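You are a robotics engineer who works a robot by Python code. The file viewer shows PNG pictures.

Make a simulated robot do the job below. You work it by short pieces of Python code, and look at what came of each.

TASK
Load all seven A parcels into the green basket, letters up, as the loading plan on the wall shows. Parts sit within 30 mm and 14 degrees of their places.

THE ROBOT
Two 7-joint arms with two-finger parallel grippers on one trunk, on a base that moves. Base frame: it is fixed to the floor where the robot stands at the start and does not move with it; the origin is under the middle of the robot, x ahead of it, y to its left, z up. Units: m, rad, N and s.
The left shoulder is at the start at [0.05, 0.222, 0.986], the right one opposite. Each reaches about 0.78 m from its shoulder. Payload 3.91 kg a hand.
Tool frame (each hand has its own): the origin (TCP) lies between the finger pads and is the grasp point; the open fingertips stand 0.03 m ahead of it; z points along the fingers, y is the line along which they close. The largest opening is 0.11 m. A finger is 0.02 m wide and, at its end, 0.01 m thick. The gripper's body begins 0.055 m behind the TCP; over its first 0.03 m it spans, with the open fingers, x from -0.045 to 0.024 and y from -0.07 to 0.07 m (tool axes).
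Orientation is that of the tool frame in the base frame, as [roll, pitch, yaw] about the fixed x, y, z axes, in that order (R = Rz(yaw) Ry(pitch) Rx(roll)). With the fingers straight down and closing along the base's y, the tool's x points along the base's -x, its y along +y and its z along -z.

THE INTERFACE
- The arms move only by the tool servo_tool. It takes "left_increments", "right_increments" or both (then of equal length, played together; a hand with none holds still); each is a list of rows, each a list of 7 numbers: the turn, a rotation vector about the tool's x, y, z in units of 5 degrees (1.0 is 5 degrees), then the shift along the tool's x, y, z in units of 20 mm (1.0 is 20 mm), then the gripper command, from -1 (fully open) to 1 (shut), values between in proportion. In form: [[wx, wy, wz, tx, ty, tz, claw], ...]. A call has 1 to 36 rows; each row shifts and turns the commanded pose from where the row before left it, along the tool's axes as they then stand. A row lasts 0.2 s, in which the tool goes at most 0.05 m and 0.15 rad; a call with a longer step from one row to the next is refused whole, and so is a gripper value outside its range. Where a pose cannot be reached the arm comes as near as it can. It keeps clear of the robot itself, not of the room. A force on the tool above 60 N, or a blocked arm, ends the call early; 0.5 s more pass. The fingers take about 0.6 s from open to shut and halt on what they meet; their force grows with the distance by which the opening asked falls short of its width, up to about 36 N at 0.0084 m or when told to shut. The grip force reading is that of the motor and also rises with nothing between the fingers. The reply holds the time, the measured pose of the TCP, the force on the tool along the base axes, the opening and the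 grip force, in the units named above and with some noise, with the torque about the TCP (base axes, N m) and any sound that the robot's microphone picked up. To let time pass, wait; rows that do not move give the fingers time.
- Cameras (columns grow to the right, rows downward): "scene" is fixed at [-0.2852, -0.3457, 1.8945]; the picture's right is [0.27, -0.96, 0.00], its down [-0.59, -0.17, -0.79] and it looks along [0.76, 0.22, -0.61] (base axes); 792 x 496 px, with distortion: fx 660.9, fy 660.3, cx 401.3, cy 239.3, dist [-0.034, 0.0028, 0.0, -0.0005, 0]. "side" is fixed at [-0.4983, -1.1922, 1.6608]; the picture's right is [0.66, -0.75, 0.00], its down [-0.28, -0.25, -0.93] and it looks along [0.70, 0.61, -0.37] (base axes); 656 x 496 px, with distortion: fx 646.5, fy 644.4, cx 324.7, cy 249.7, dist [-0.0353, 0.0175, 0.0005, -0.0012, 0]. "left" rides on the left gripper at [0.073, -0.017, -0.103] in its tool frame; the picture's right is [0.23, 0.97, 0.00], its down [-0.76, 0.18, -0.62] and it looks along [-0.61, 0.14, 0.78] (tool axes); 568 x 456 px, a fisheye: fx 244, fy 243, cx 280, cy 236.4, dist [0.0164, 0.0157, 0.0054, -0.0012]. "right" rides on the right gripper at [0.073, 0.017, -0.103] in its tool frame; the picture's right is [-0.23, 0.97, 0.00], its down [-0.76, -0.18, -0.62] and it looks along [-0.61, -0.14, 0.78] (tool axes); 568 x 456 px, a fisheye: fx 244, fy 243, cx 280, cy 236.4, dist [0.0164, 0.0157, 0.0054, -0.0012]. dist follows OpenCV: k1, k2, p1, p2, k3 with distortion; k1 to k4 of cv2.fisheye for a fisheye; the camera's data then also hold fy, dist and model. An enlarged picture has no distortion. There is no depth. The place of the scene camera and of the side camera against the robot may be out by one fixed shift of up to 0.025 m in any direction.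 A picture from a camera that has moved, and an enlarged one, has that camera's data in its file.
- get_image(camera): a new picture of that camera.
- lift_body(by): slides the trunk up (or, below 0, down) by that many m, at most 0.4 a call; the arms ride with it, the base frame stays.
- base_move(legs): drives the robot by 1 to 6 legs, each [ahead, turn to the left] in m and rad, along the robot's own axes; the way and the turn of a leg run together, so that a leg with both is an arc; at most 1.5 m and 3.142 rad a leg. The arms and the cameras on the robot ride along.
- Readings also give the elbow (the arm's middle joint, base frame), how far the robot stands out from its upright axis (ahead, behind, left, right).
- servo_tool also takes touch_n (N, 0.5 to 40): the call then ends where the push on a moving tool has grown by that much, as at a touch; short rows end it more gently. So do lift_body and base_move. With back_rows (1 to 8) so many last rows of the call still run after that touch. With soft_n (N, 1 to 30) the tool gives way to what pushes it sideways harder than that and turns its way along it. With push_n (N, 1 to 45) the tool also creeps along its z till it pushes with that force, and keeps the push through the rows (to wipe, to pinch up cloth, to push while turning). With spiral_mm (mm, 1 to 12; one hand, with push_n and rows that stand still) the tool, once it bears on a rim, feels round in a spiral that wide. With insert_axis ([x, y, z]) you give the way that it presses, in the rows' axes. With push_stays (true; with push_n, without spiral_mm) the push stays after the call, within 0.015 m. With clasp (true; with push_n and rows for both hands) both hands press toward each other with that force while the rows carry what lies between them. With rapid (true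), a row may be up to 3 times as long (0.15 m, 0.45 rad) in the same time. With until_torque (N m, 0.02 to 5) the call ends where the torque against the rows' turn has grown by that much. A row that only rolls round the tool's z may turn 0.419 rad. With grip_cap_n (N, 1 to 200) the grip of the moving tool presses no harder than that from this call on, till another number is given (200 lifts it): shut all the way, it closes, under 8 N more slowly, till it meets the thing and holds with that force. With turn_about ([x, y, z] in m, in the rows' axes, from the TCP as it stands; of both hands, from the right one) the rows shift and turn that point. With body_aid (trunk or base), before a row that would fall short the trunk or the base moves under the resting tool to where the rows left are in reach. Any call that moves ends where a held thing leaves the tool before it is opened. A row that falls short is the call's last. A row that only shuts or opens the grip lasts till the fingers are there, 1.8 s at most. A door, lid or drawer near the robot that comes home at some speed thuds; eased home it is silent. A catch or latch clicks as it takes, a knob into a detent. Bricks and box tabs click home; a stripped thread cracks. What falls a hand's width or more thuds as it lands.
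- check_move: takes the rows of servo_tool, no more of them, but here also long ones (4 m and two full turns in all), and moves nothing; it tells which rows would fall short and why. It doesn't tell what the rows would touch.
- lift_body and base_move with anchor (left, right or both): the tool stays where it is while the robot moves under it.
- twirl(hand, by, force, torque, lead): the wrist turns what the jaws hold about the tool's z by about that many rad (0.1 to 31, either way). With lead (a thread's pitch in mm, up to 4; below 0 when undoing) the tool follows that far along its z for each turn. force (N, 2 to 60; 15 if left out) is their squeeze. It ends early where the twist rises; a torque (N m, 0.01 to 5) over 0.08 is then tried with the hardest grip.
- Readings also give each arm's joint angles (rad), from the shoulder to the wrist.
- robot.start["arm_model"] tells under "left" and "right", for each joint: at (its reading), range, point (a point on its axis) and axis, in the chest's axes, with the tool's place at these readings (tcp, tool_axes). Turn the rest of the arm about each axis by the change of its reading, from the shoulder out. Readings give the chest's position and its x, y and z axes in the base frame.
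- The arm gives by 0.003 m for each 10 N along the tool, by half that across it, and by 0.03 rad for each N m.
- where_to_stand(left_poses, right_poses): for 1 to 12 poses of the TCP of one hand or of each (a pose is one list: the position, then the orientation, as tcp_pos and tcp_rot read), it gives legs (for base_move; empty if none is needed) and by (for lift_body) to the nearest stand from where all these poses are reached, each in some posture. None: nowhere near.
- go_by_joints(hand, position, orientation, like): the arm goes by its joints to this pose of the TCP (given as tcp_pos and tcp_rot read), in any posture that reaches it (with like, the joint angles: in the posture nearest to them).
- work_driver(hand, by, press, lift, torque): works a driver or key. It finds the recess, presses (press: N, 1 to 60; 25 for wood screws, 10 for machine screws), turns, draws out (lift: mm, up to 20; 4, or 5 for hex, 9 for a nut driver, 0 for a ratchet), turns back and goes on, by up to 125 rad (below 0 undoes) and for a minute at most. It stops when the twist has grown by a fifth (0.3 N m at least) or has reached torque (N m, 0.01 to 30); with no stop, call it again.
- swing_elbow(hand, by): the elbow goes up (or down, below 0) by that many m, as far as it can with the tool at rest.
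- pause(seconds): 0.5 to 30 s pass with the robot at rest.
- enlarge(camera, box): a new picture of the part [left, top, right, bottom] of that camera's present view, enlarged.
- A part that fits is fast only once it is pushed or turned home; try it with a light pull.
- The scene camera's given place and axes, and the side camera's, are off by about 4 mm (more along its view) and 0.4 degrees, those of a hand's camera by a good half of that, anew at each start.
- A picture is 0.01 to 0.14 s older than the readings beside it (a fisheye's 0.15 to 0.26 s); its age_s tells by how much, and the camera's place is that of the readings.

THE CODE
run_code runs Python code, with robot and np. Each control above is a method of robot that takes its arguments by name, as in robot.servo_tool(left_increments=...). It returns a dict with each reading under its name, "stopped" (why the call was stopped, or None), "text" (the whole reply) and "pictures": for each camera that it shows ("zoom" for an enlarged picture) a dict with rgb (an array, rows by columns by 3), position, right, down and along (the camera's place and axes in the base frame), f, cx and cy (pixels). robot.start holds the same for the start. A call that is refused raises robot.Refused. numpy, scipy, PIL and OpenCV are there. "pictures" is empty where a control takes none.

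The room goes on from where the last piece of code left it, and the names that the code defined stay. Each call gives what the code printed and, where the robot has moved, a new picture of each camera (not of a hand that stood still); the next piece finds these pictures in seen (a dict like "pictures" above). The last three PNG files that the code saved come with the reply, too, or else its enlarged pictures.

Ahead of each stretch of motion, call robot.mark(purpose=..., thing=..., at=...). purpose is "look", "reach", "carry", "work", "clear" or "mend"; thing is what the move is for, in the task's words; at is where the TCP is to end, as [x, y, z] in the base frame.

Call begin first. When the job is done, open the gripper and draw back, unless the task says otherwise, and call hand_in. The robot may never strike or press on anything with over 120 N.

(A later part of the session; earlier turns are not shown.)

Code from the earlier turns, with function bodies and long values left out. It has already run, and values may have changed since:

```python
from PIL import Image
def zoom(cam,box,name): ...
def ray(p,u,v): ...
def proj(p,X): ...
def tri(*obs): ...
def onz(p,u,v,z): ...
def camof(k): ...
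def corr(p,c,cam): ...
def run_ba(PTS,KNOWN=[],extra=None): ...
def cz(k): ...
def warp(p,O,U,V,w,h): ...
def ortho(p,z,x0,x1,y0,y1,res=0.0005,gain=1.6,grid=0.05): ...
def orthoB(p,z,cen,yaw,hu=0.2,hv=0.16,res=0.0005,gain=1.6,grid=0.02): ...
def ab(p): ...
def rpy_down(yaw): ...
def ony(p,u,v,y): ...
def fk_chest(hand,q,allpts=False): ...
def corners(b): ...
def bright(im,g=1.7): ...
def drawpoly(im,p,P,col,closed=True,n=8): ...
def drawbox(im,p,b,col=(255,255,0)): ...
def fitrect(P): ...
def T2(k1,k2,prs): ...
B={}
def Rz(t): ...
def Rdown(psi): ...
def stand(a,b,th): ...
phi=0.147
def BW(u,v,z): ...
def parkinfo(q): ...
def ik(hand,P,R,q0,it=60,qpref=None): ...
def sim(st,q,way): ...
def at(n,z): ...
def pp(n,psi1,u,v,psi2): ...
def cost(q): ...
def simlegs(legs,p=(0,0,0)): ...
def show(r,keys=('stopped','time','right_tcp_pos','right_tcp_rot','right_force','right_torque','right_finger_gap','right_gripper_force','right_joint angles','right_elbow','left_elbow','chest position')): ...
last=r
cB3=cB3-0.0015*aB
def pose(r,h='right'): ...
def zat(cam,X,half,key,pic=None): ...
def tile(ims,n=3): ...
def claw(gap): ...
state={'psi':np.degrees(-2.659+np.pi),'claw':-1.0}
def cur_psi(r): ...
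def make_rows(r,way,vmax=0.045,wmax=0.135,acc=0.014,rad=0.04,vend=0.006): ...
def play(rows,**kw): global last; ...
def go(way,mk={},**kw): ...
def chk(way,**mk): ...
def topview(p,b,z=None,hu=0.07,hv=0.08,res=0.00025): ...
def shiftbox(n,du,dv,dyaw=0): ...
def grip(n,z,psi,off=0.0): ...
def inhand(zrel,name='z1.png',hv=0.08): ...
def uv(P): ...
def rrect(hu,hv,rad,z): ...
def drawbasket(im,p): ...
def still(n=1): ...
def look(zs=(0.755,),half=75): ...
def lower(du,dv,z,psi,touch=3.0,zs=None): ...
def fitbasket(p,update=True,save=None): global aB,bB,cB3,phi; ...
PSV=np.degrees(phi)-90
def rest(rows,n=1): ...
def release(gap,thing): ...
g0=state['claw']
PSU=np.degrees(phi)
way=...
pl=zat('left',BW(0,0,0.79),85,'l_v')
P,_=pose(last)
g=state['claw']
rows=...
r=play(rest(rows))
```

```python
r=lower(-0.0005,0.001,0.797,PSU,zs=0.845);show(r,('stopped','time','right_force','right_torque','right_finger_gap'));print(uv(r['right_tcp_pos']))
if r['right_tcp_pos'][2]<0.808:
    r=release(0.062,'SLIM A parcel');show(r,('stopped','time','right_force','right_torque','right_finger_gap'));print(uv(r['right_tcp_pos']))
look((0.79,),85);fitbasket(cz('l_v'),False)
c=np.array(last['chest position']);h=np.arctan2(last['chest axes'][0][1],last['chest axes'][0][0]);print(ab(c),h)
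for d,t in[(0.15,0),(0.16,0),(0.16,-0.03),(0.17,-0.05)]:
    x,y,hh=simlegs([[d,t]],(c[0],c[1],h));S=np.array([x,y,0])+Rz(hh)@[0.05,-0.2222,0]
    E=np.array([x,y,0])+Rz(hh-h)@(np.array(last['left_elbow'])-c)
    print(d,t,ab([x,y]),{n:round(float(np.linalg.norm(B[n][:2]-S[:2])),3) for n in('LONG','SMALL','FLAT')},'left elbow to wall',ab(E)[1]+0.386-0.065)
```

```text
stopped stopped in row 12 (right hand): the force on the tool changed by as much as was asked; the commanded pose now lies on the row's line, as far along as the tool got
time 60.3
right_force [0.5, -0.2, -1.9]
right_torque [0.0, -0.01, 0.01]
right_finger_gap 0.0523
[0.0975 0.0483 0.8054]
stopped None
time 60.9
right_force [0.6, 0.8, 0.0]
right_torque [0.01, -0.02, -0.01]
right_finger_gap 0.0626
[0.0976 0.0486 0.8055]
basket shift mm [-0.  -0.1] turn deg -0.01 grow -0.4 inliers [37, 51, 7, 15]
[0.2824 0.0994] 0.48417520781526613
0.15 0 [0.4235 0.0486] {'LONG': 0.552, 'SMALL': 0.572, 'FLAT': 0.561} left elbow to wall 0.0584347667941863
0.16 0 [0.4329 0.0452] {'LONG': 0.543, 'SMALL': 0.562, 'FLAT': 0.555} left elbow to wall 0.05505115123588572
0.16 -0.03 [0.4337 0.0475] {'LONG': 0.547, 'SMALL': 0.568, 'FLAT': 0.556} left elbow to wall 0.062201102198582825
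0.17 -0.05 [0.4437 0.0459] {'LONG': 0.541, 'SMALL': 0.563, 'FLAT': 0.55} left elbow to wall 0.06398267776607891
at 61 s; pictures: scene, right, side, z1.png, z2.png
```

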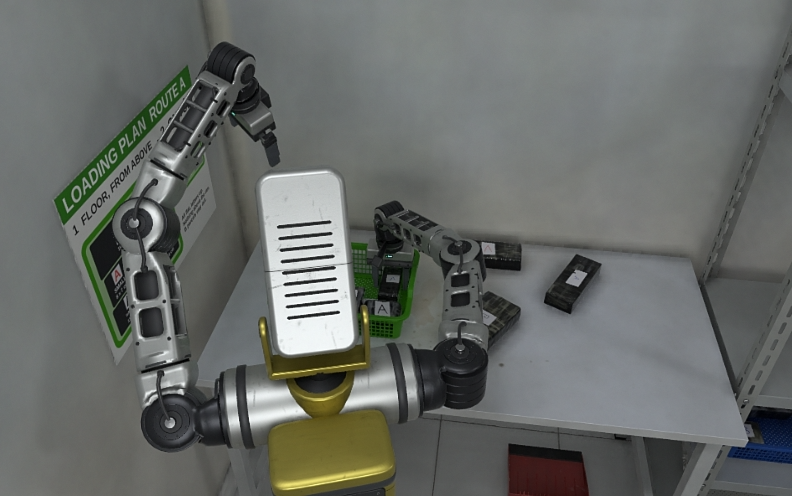

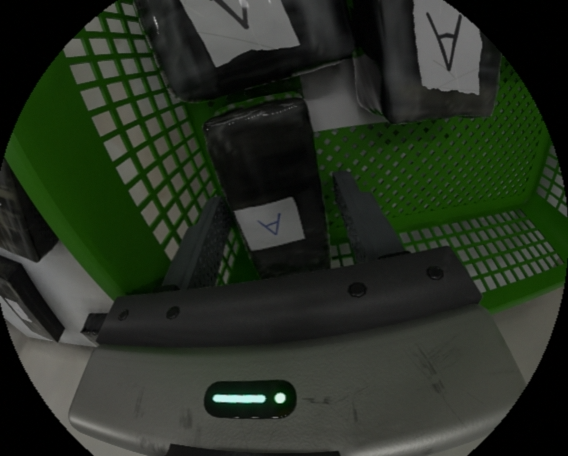

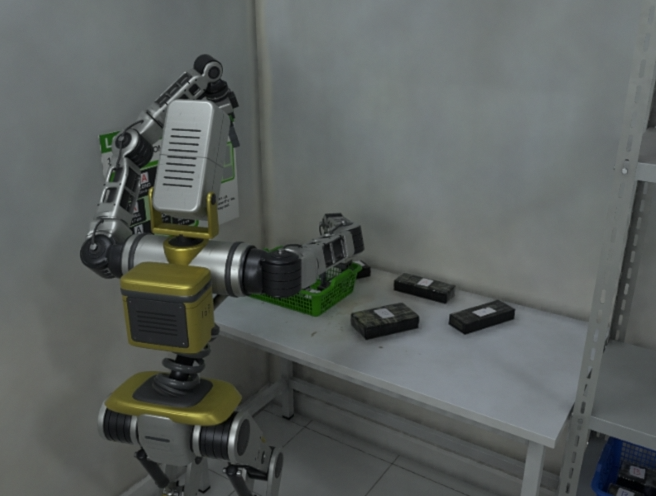

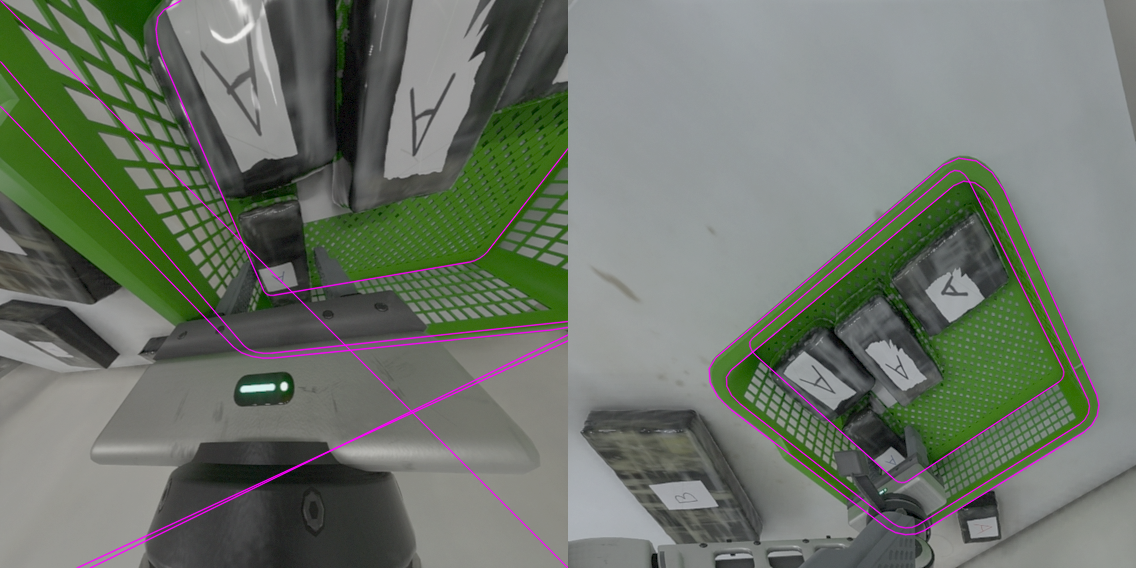

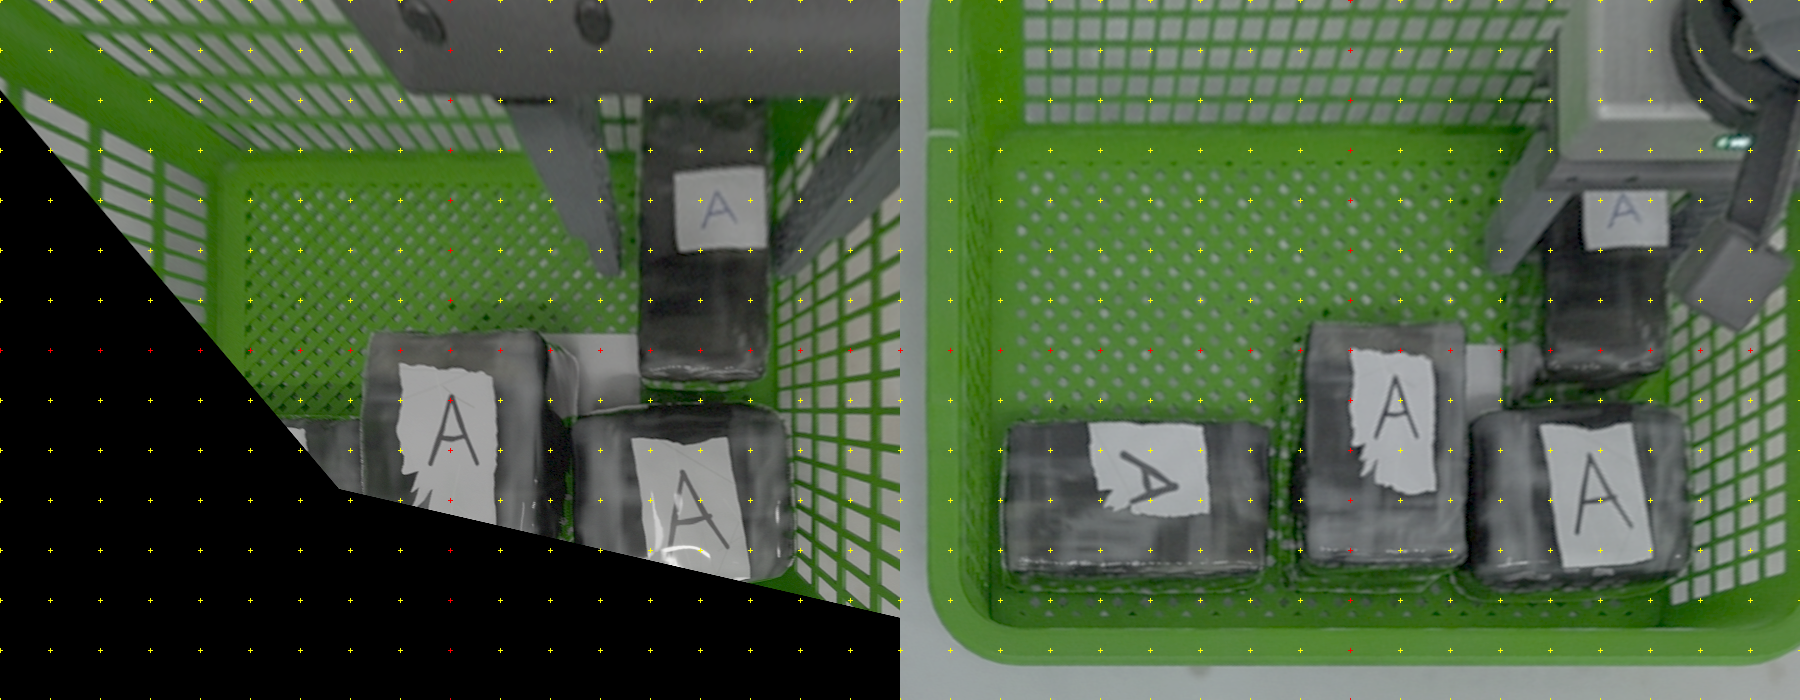

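```python
P,_=pose(last);g0=state['claw'];g=claw(0.106)
pre=np.array(at('LONG',0.87))-0.16*np.array([np.cos(h),np.sin(h),0])
robot.mark(purpose='reach',thing='LONG A parcel',at=at('LONG',0.795))
rows,Q=make_rows(last,[([P[0],P[1],0.925],PSU,g0,0.03),(BW(0.22,0.085,0.92),-30,claw(0.08)),(pre,-81.9,g)])
r=play(rows);show(r,('stopped','right_tcp_pos','right_finger_gap'))
if r['stopped'] is None:
    last=r=robot.base_move(legs=[[0.16,0]]);print(r['text'])
    state['psi']=cur_psi(last)
pl=zat('left',BW(0,0,0.79),95,'l_v');fitbasket(pl,False)
p=zat('right',at('LONG',0.78),110,'r_L');im=bright(p['rgb']);drawbox(im,p,B['LONG'])
Image.fromarray(tile([im,topview(p,B['LONG'],0.786,hu=0.06,hv=0.11,res=0.0003),topview(cz('s2'),B['LONG'],0.789,hu=0.06,hv=0.11,res=0.0003)],3)).save('z1.png')
Image.fromarray(np.hstack([orthoB(pl,z,cB3,phi,hu=0.18,hv=0.14,res=0.0004,gain=1.9) for z in(0.755,0.785)])).save('z2.png')
```

```text
stopped None
right_tcp_pos [0.9814, -0.258, 0.8676]
right_finger_gap 0.1073
time: 66.7
left_tcp_pos: [0.8367, 0.2994, 1.3006]
left_tcp_rot: [2.77, 0.294, 2.531]
left_force: [0.0, 0.0, -0.1]
left_torque: [-0.01, 0.03, 0.04]
left_finger_gap: 0.1099
left_gripper_force: 0.1
left_joint angles: [2.367, 0.119, -1.426, 0.784, 1.74, -1.883, -0.293]
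left_elbow: [0.5502, 0.3438, 1.2781]
right_tcp_pos: [1.1236, -0.1837, 0.8678]
right_tcp_rot: [3.14, -0.004, 1.709]
right_force: [0.1, 0.4, 0.2]
right_torque: [0.0, 0.0, -0.02]
right_finger_gap: 0.1073
right_gripper_force: 0.1
right_joint angles: [1.686, 0.979, -1.831, 0.932, -1.417, 1.475, -1.288]
right_elbow: [0.8533, -0.2859, 1.0821]
trunk travel left (down, up): [-0.308, 0.175]
robot x, y, heading: [0.4374, 0.0155, 0.481]
stands out: [0.586, 0.293, 0.305, 0.544]
chest position: [0.4341, 0.0149, 1.066]
chest axes: [[0.8857, 0.4642, -0.0003], [-0.4642, 0.8857, 0.0], [0.0003, 0.0001, 1.0]]
basket shift mm [-0.8  0.4] turn deg -0.08 grow -1.0 inliers [48, 51, 8, 15]
at 67 s; pictures: scene, right, left, side, z1.png, z2.png
```

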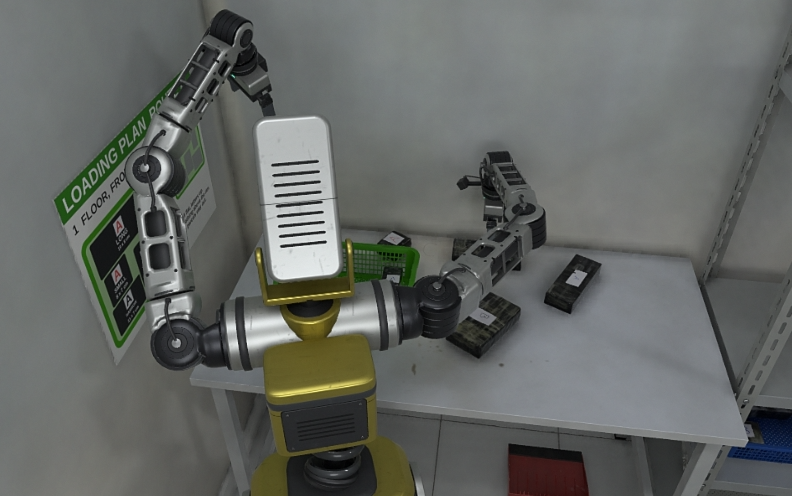

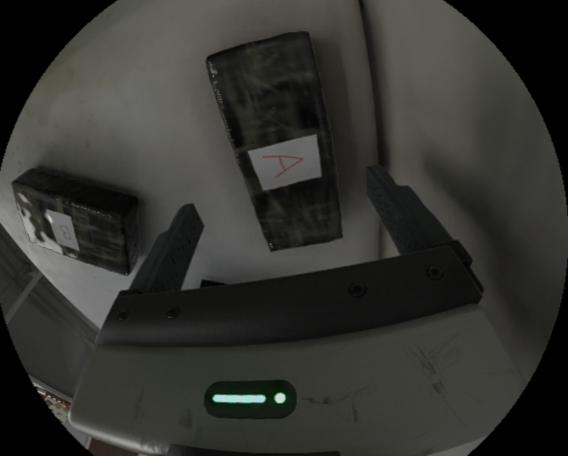

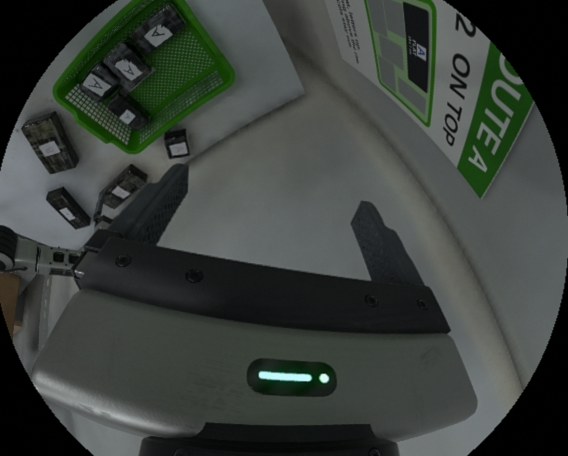

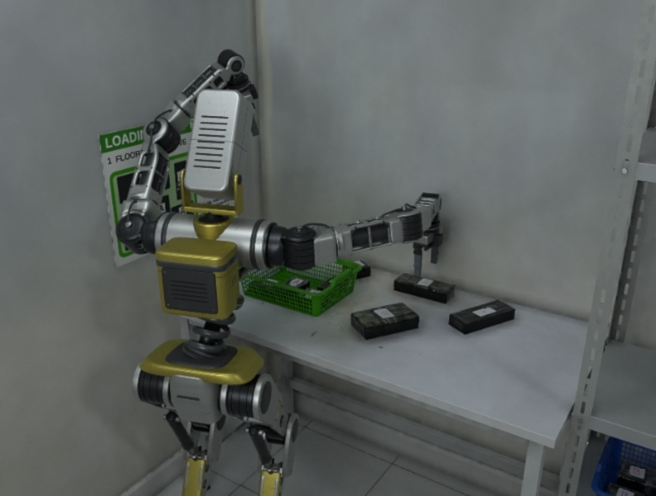

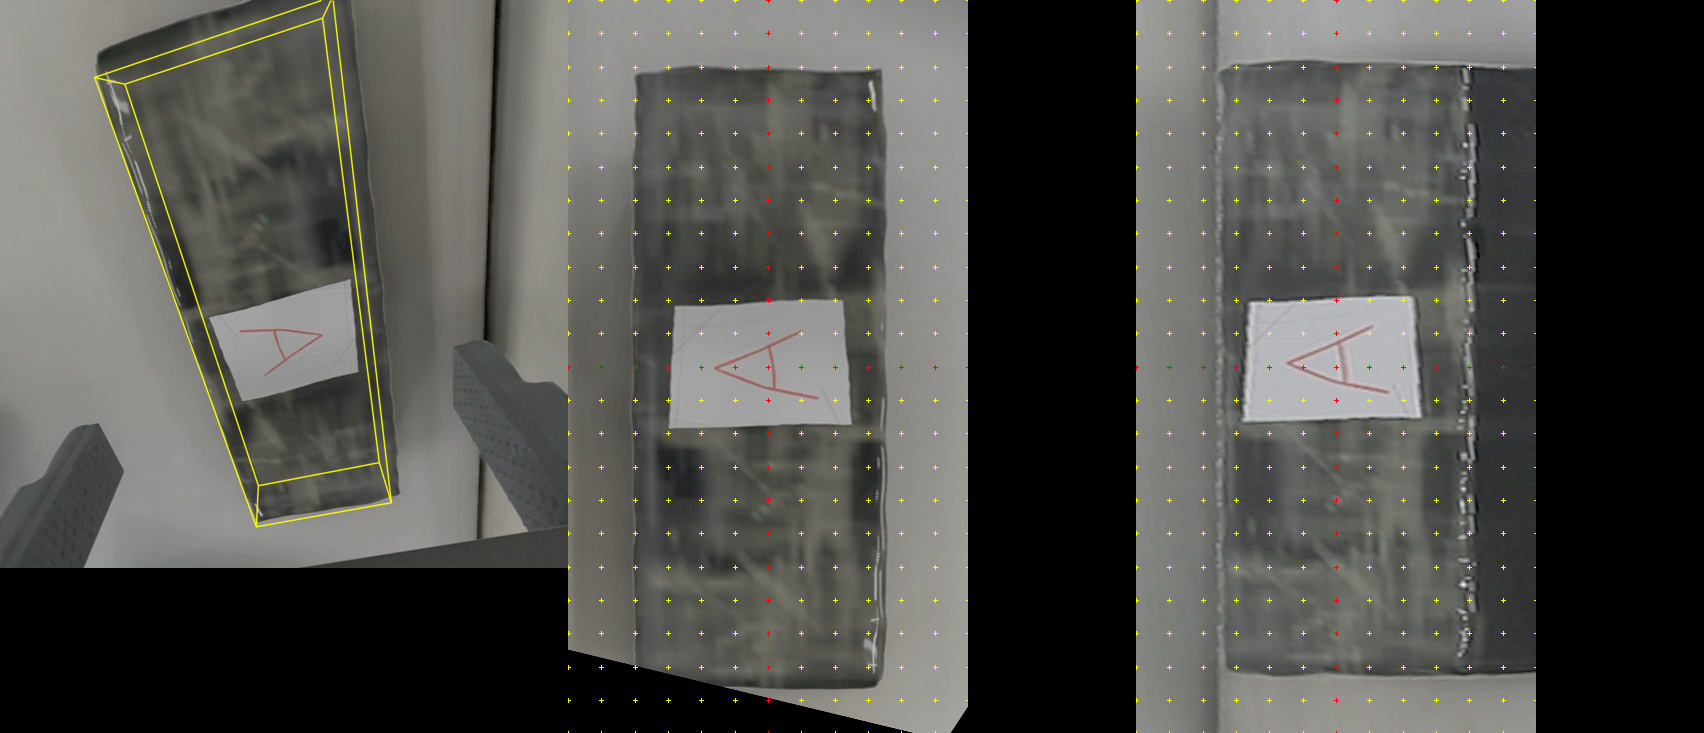

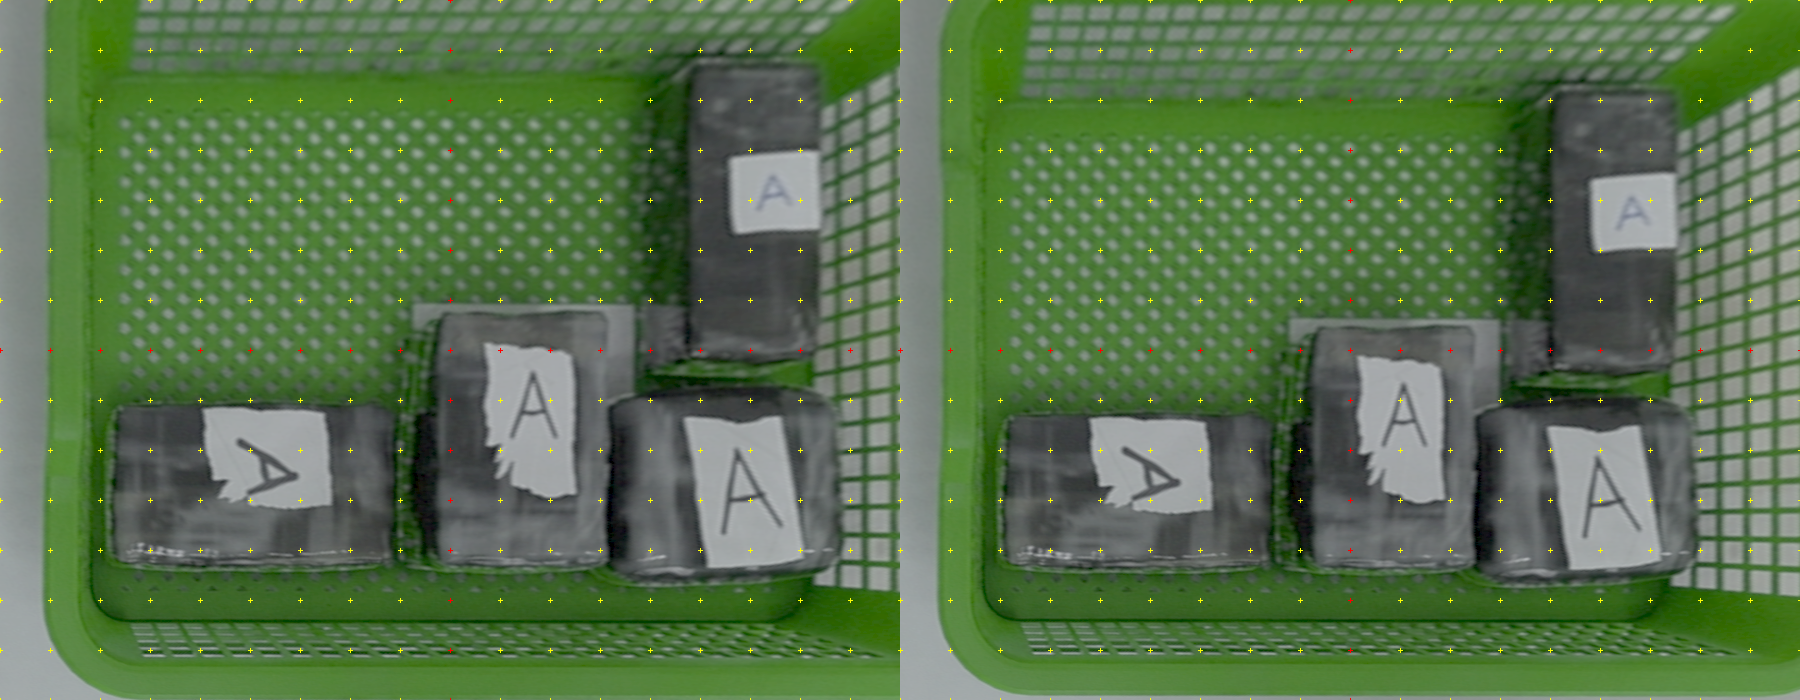

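```python
fitbasket(pl);PSV=np.degrees(phi)-90;PSU=np.degrees(phi)
shiftbox('LONG',-0.003,0)
rows,Q=make_rows(last,[(at('LONG',0.845),-81.9,state['claw'],0.01),(at('LONG',0.794),-81.9,state['claw'])])
r=play(rows);show(r,('stopped','right_tcp_pos','right_force','right_finger_gap'))
if r['stopped'] is None:
    r=play([[0,0,0,0,0,0,claw(0.0705)]]*2);show(r)
inhand([-0.006,-0.025],hv=0.11)
```

```text
basket shift mm [-0.8  0.4] turn deg -0.08 grow -1.0 inliers [48, 51, 8, 15]
stopped None
right_tcp_pos [1.1284, -0.1809, 0.7958]
right_force [0.2, -0.5, -0.3]
right_finger_gap 0.1073
stopped None
time 69.0
right_tcp_pos [1.1269, -0.1824, 0.7941]
right_tcp_rot [3.139, 0.005, 1.708]
right_force [0.0, -0.9, 0.6]
right_torque [0.02, -0.01, 0.0]
right_finger_gap 0.0779
right_gripper_force 28.8
right_joint angles [1.518, 0.92, -1.826, 0.84, -1.4, 1.328, -1.323]
right_elbow [0.8589, -0.2675, 1.05]
left_elbow [0.5526, 0.3462, 1.2785]
chest position [0.4344, 0.0151, 1.066]
at 69 s; pictures: scene, right, side, z1.png
```

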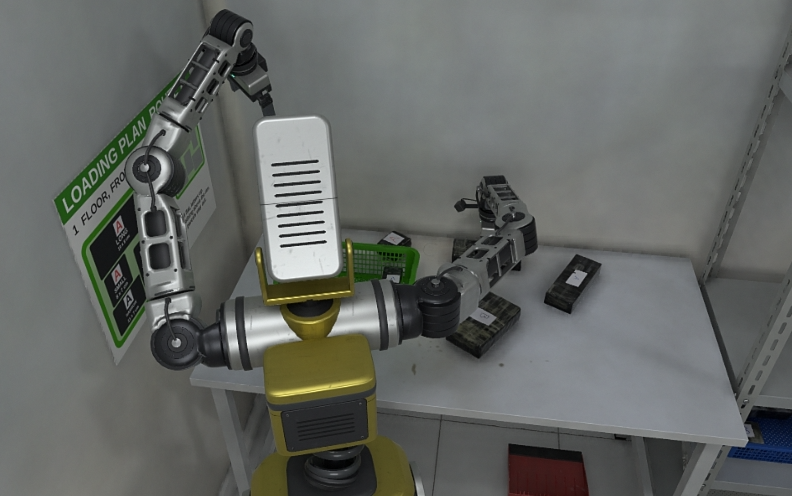

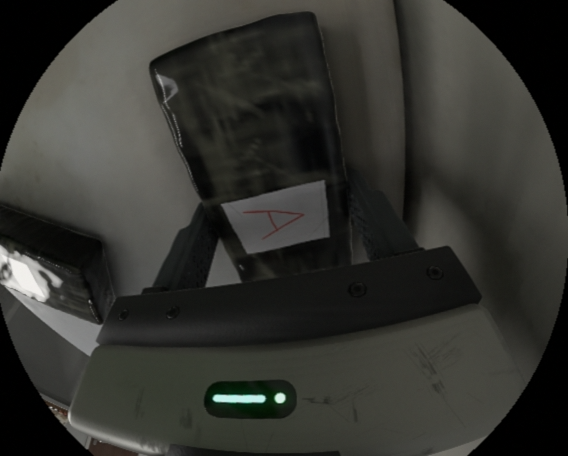

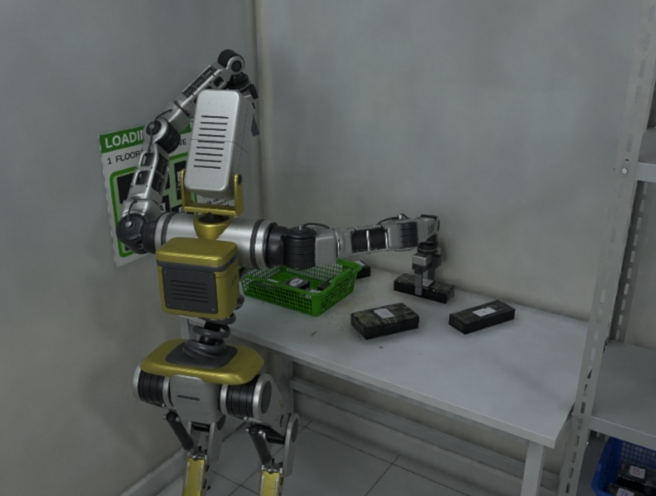

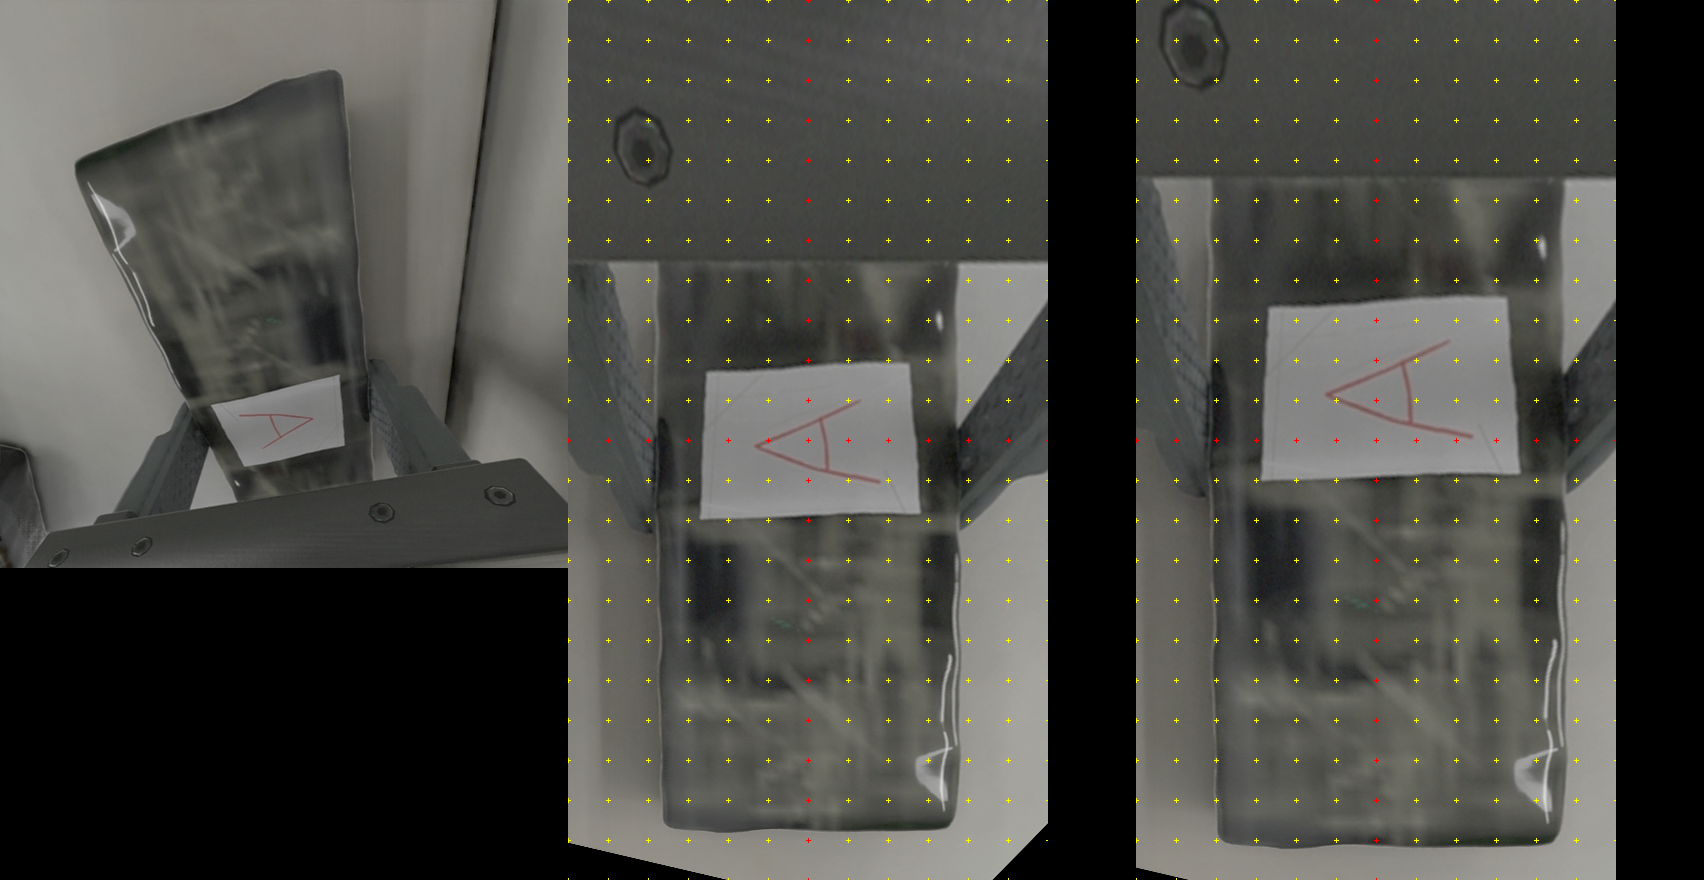

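```python
robot.mark(purpose='carry',thing='LONG A parcel',at=BW(-.040,.057,0.7975).tolist())
P,_=pose(last);g=state['claw']
rows,Q=make_rows(last,[([P[0]-0.005,P[1]+0.005,0.925],-81.9,g,0.07),(BW(-.040,.057,0.925),PSV,g,0.04),(BW(-.040,.057,0.855),PSV,g)])
r=play(rest(rows));show(r);print(uv(r['right_tcp_pos']),state)
look((0.80,0.835),95);fitbasket(cz('l_v'),False)
```

```text
stopped None
time 72.8
right_tcp_pos [0.9131, 0.1717, 0.8562]
right_tcp_rot [3.141, -0.003, 1.724]
right_force [0.0, 0.6, -1.7]
right_torque [-0.02, 0.01, 0.03]
right_finger_gap 0.0779
right_gripper_force 28.8
right_joint angles [1.689, 0.387, -1.808, 1.44, -1.435, 1.393, -0.215]
right_elbow [0.876, -0.11, 1.0939]
left_elbow [0.5534, 0.3444, 1.2795]
chest position [0.4346, 0.0148, 1.0652]
[-0.0411  0.0585  0.8562] {'psi': np.float64(-81.22217798895342), 'claw': -0.28181818181818175}
basket shift mm [ 1.3 -0. ] turn deg 0.01 grow 0.1 inliers [0, 51, 11, 15]
at 73 s; pictures: scene, right, side, z1.png, z2.png
```

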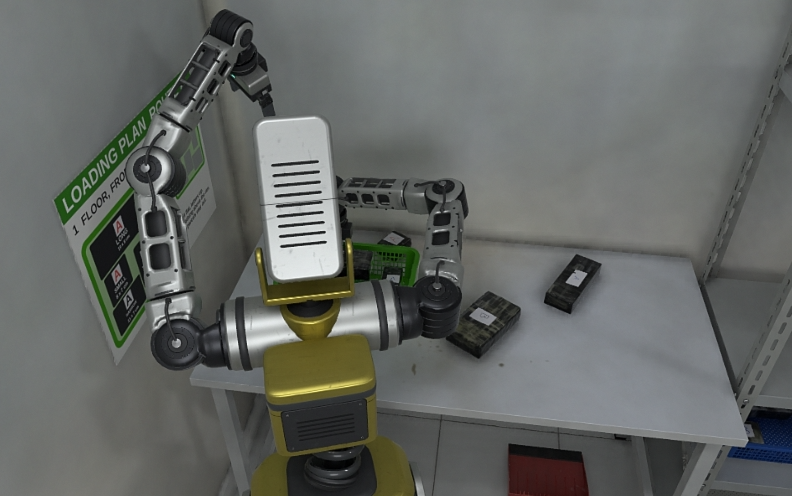

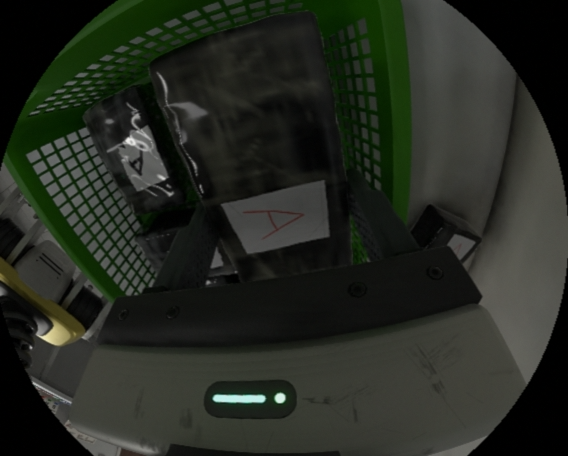

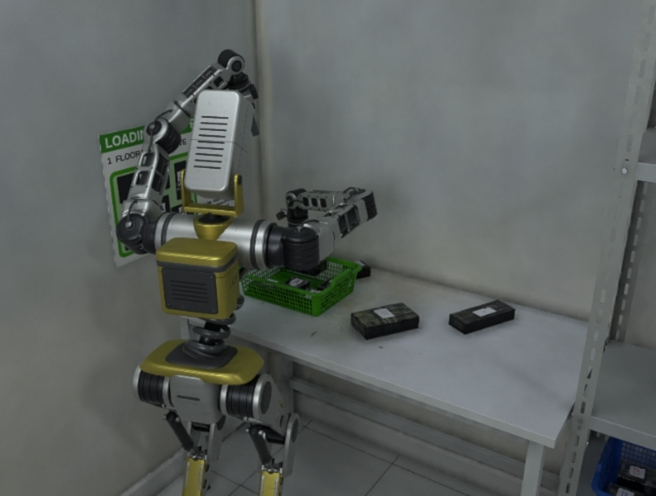

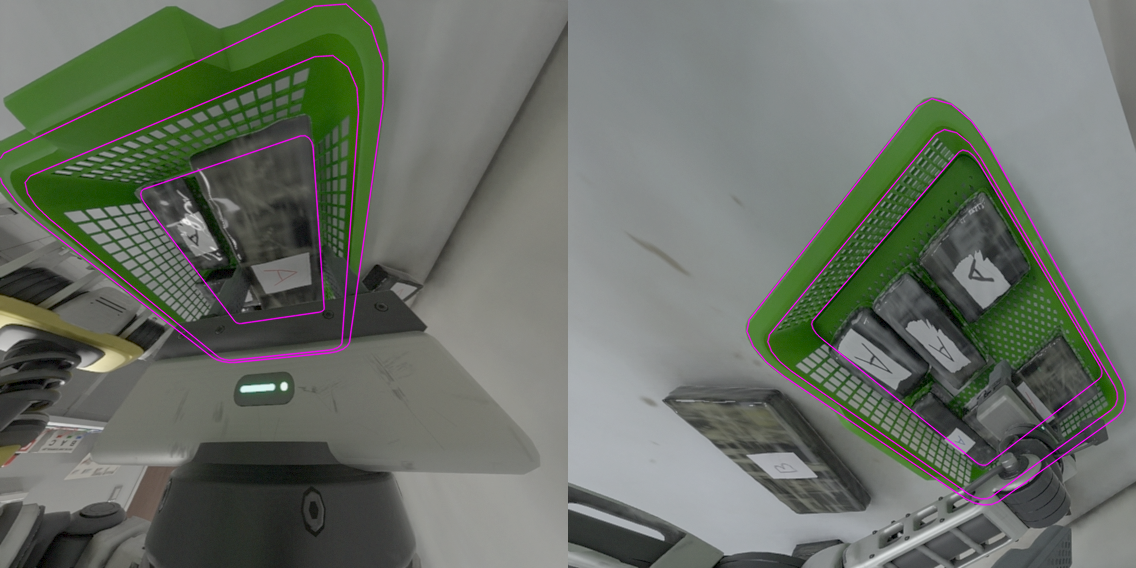

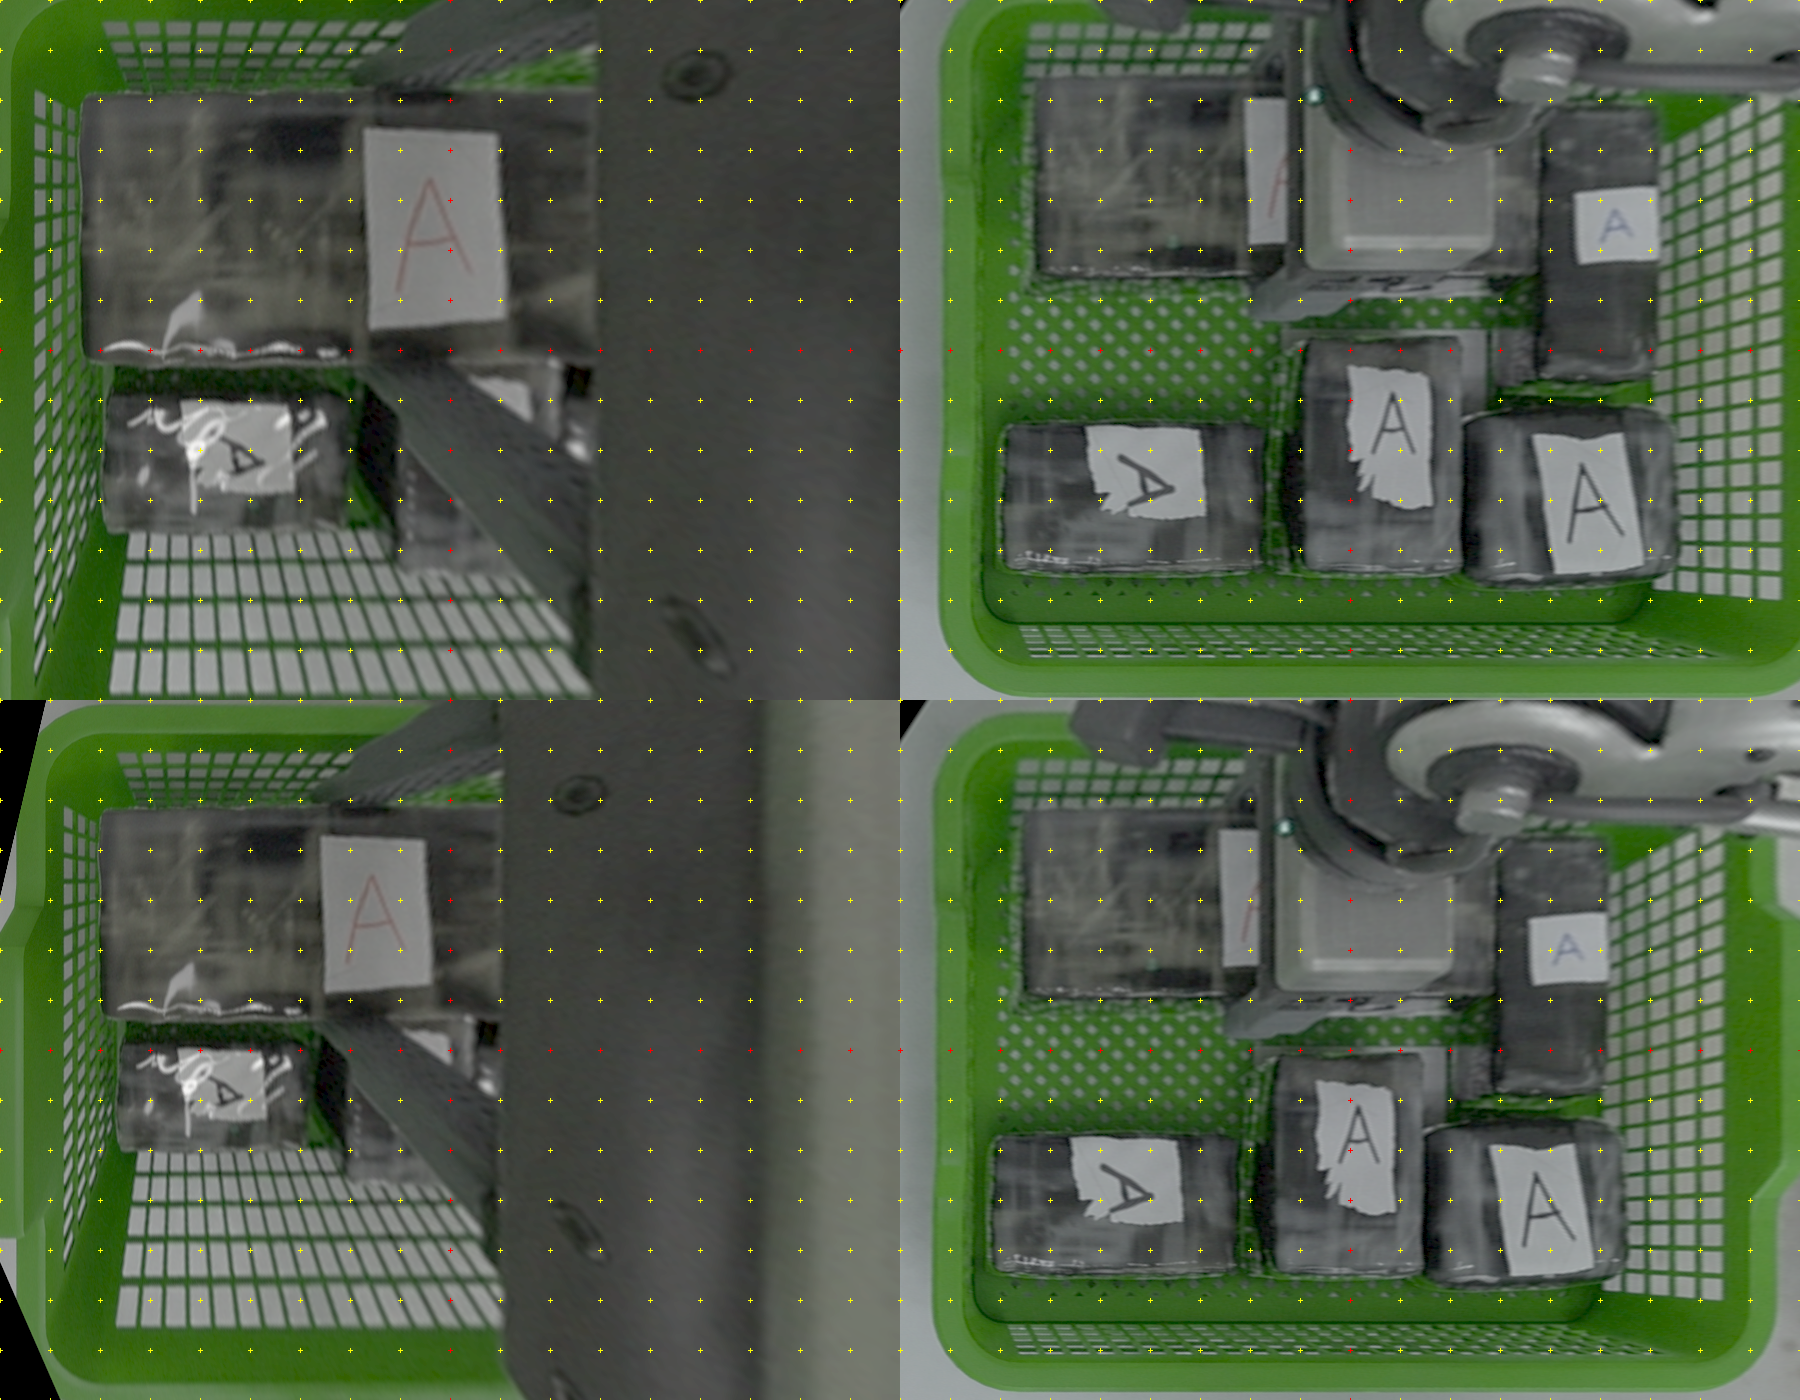

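```python
r=lower(-0.001,0.0,0.792,PSV,zs=0.848);show(r,('stopped','time','right_force','right_torque','right_finger_gap'));print(uv(r['right_tcp_pos']))
if r['right_tcp_pos'][2]<0.8005:
    r=release(0.0845,'LONG A parcel');show(r,('stopped','time','right_force','right_torque','right_finger_gap'));print(uv(r['right_tcp_pos']))
look((0.785,),95);fitbasket(cz('l_v'),False)
```

```text
stopped stopped in row 13 (right hand): the force on the tool changed by as much as was asked; the commanded pose now lies on the row's line, as far along as the tool got
time 76.1
right_force [-0.2, -0.2, -2.2]
right_torque [0.05, 0.0, 0.01]
right_finger_gap 0.0779
[-0.0426  0.0573  0.7972]
stopped None
time 76.6
right_force [0.6, 0.4, 0.7]
right_torque [-0.01, 0.0, 0.03]
right_finger_gap 0.0847
[-0.0426  0.0568  0.7973]
basket shift mm [ 0.2 -0.9] turn deg -0.02 grow -1.0 inliers [15, 51, 0, 15]
at 77 s; pictures: scene, right, side, z1.png, z2.png
```

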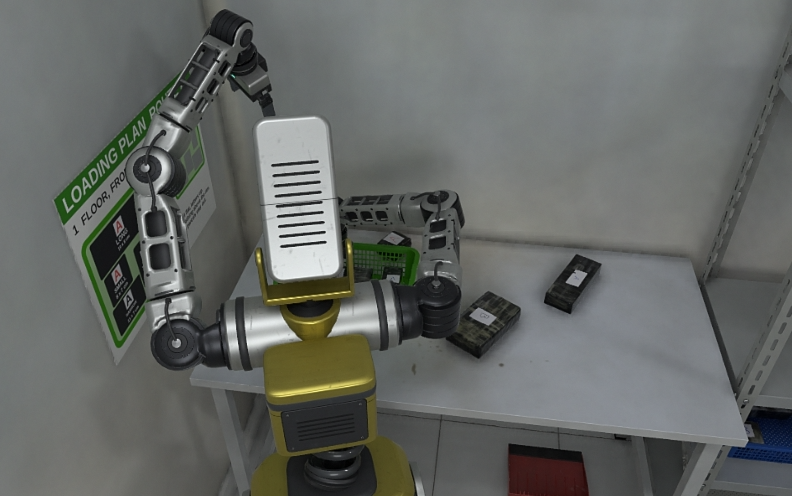

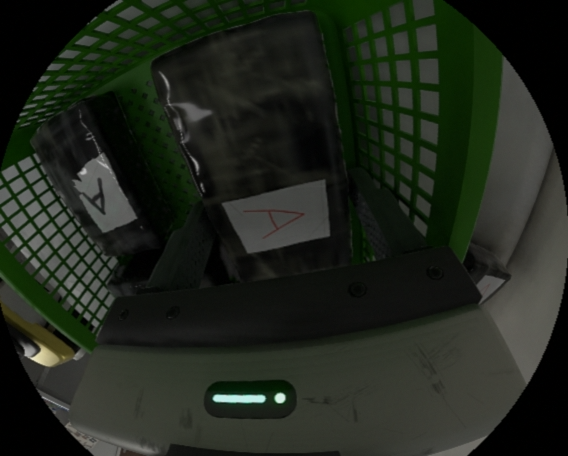

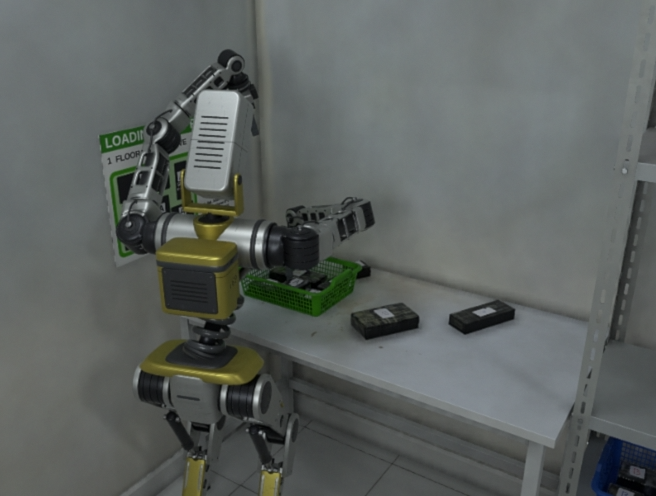

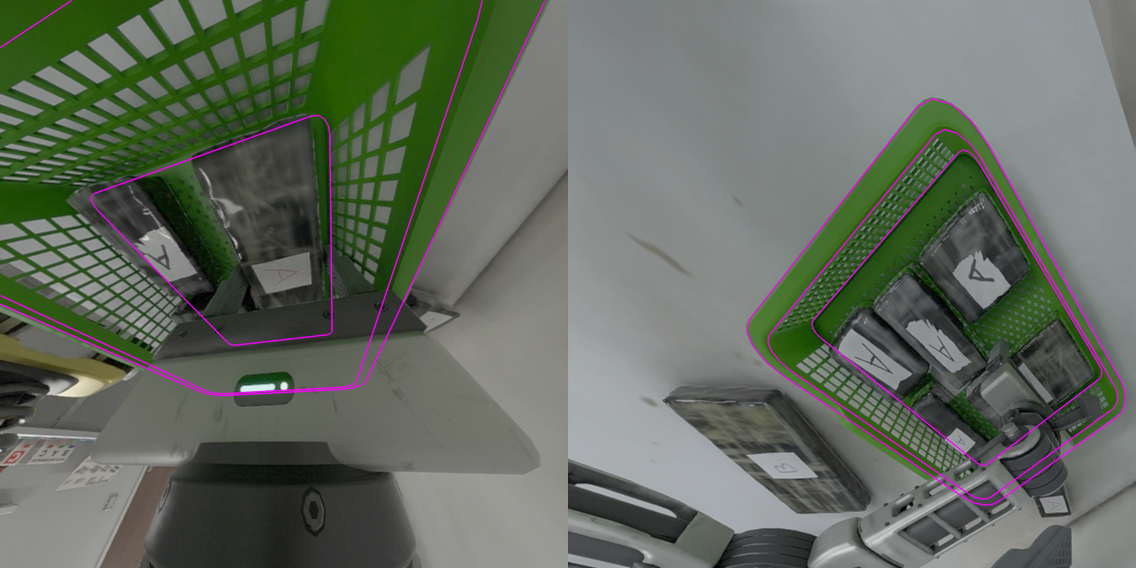

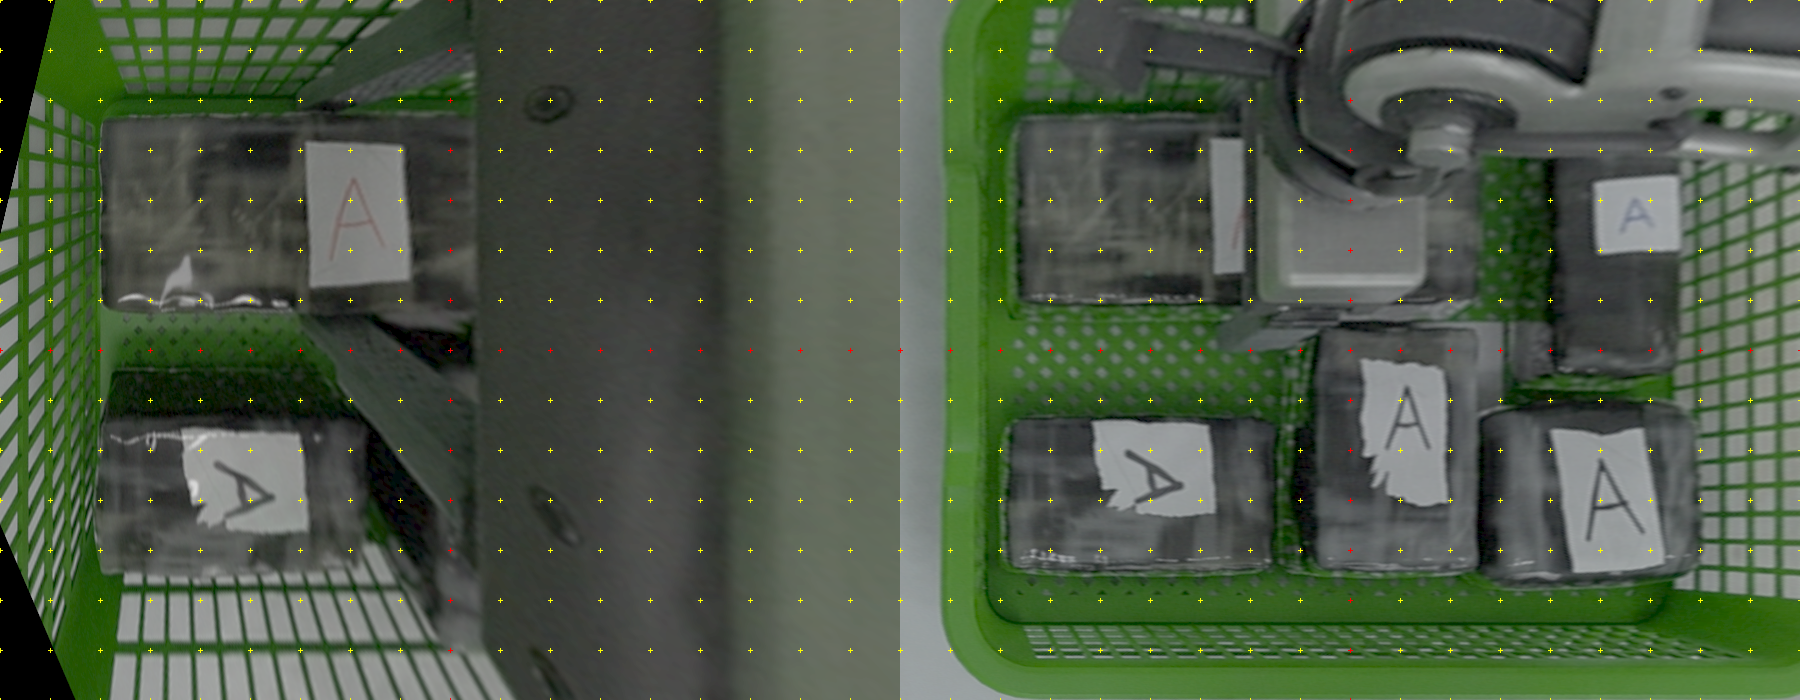

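```python
robot.mark(purpose='reach',thing='gap between the LONG and NARROW A parcels',at=BW(-.080,-.004,0.797).tolist())
P,_=pose(last);g0=state['claw'];g=claw(0.006)
rows,Q=make_rows(last,[([P[0],P[1],0.826],PSV,g0,0.004),([P[0]-0.002,P[1]+0.001,0.843],PSV,g0,0.009),(BW(-.080,-.004,0.845),PSV,g,0.012),(BW(-.080,-.004,0.830),PSV,g)],vmax=0.018)
r=play(rows);show(r,('stopped','time','right_force','right_finger_gap'));U=uv(r['right_tcp_pos']);print(U)
if r['stopped'] is None and r['right_finger_gap']<0.011:
    r=lower(-.080-U[0],-.004-U[1],0.797,PSV,zs=U[2]-0.005);show(r,('stopped','time','right_force','right_finger_gap'));print(uv(r['right_tcp_pos']))
look((0.785,),95)
```

```text
stopped None
time 78.6
right_force [0.2, -0.6, 0.4]
right_finger_gap 0.0064
[-0.0794 -0.0047  0.8314]
stopped None
time 80.4
right_force [-0.2, 0.3, -0.4]
right_finger_gap 0.0064
[-0.0788 -0.0042  0.7973]
at 80 s; pictures: scene, right, side, z1.png, z2.png
```

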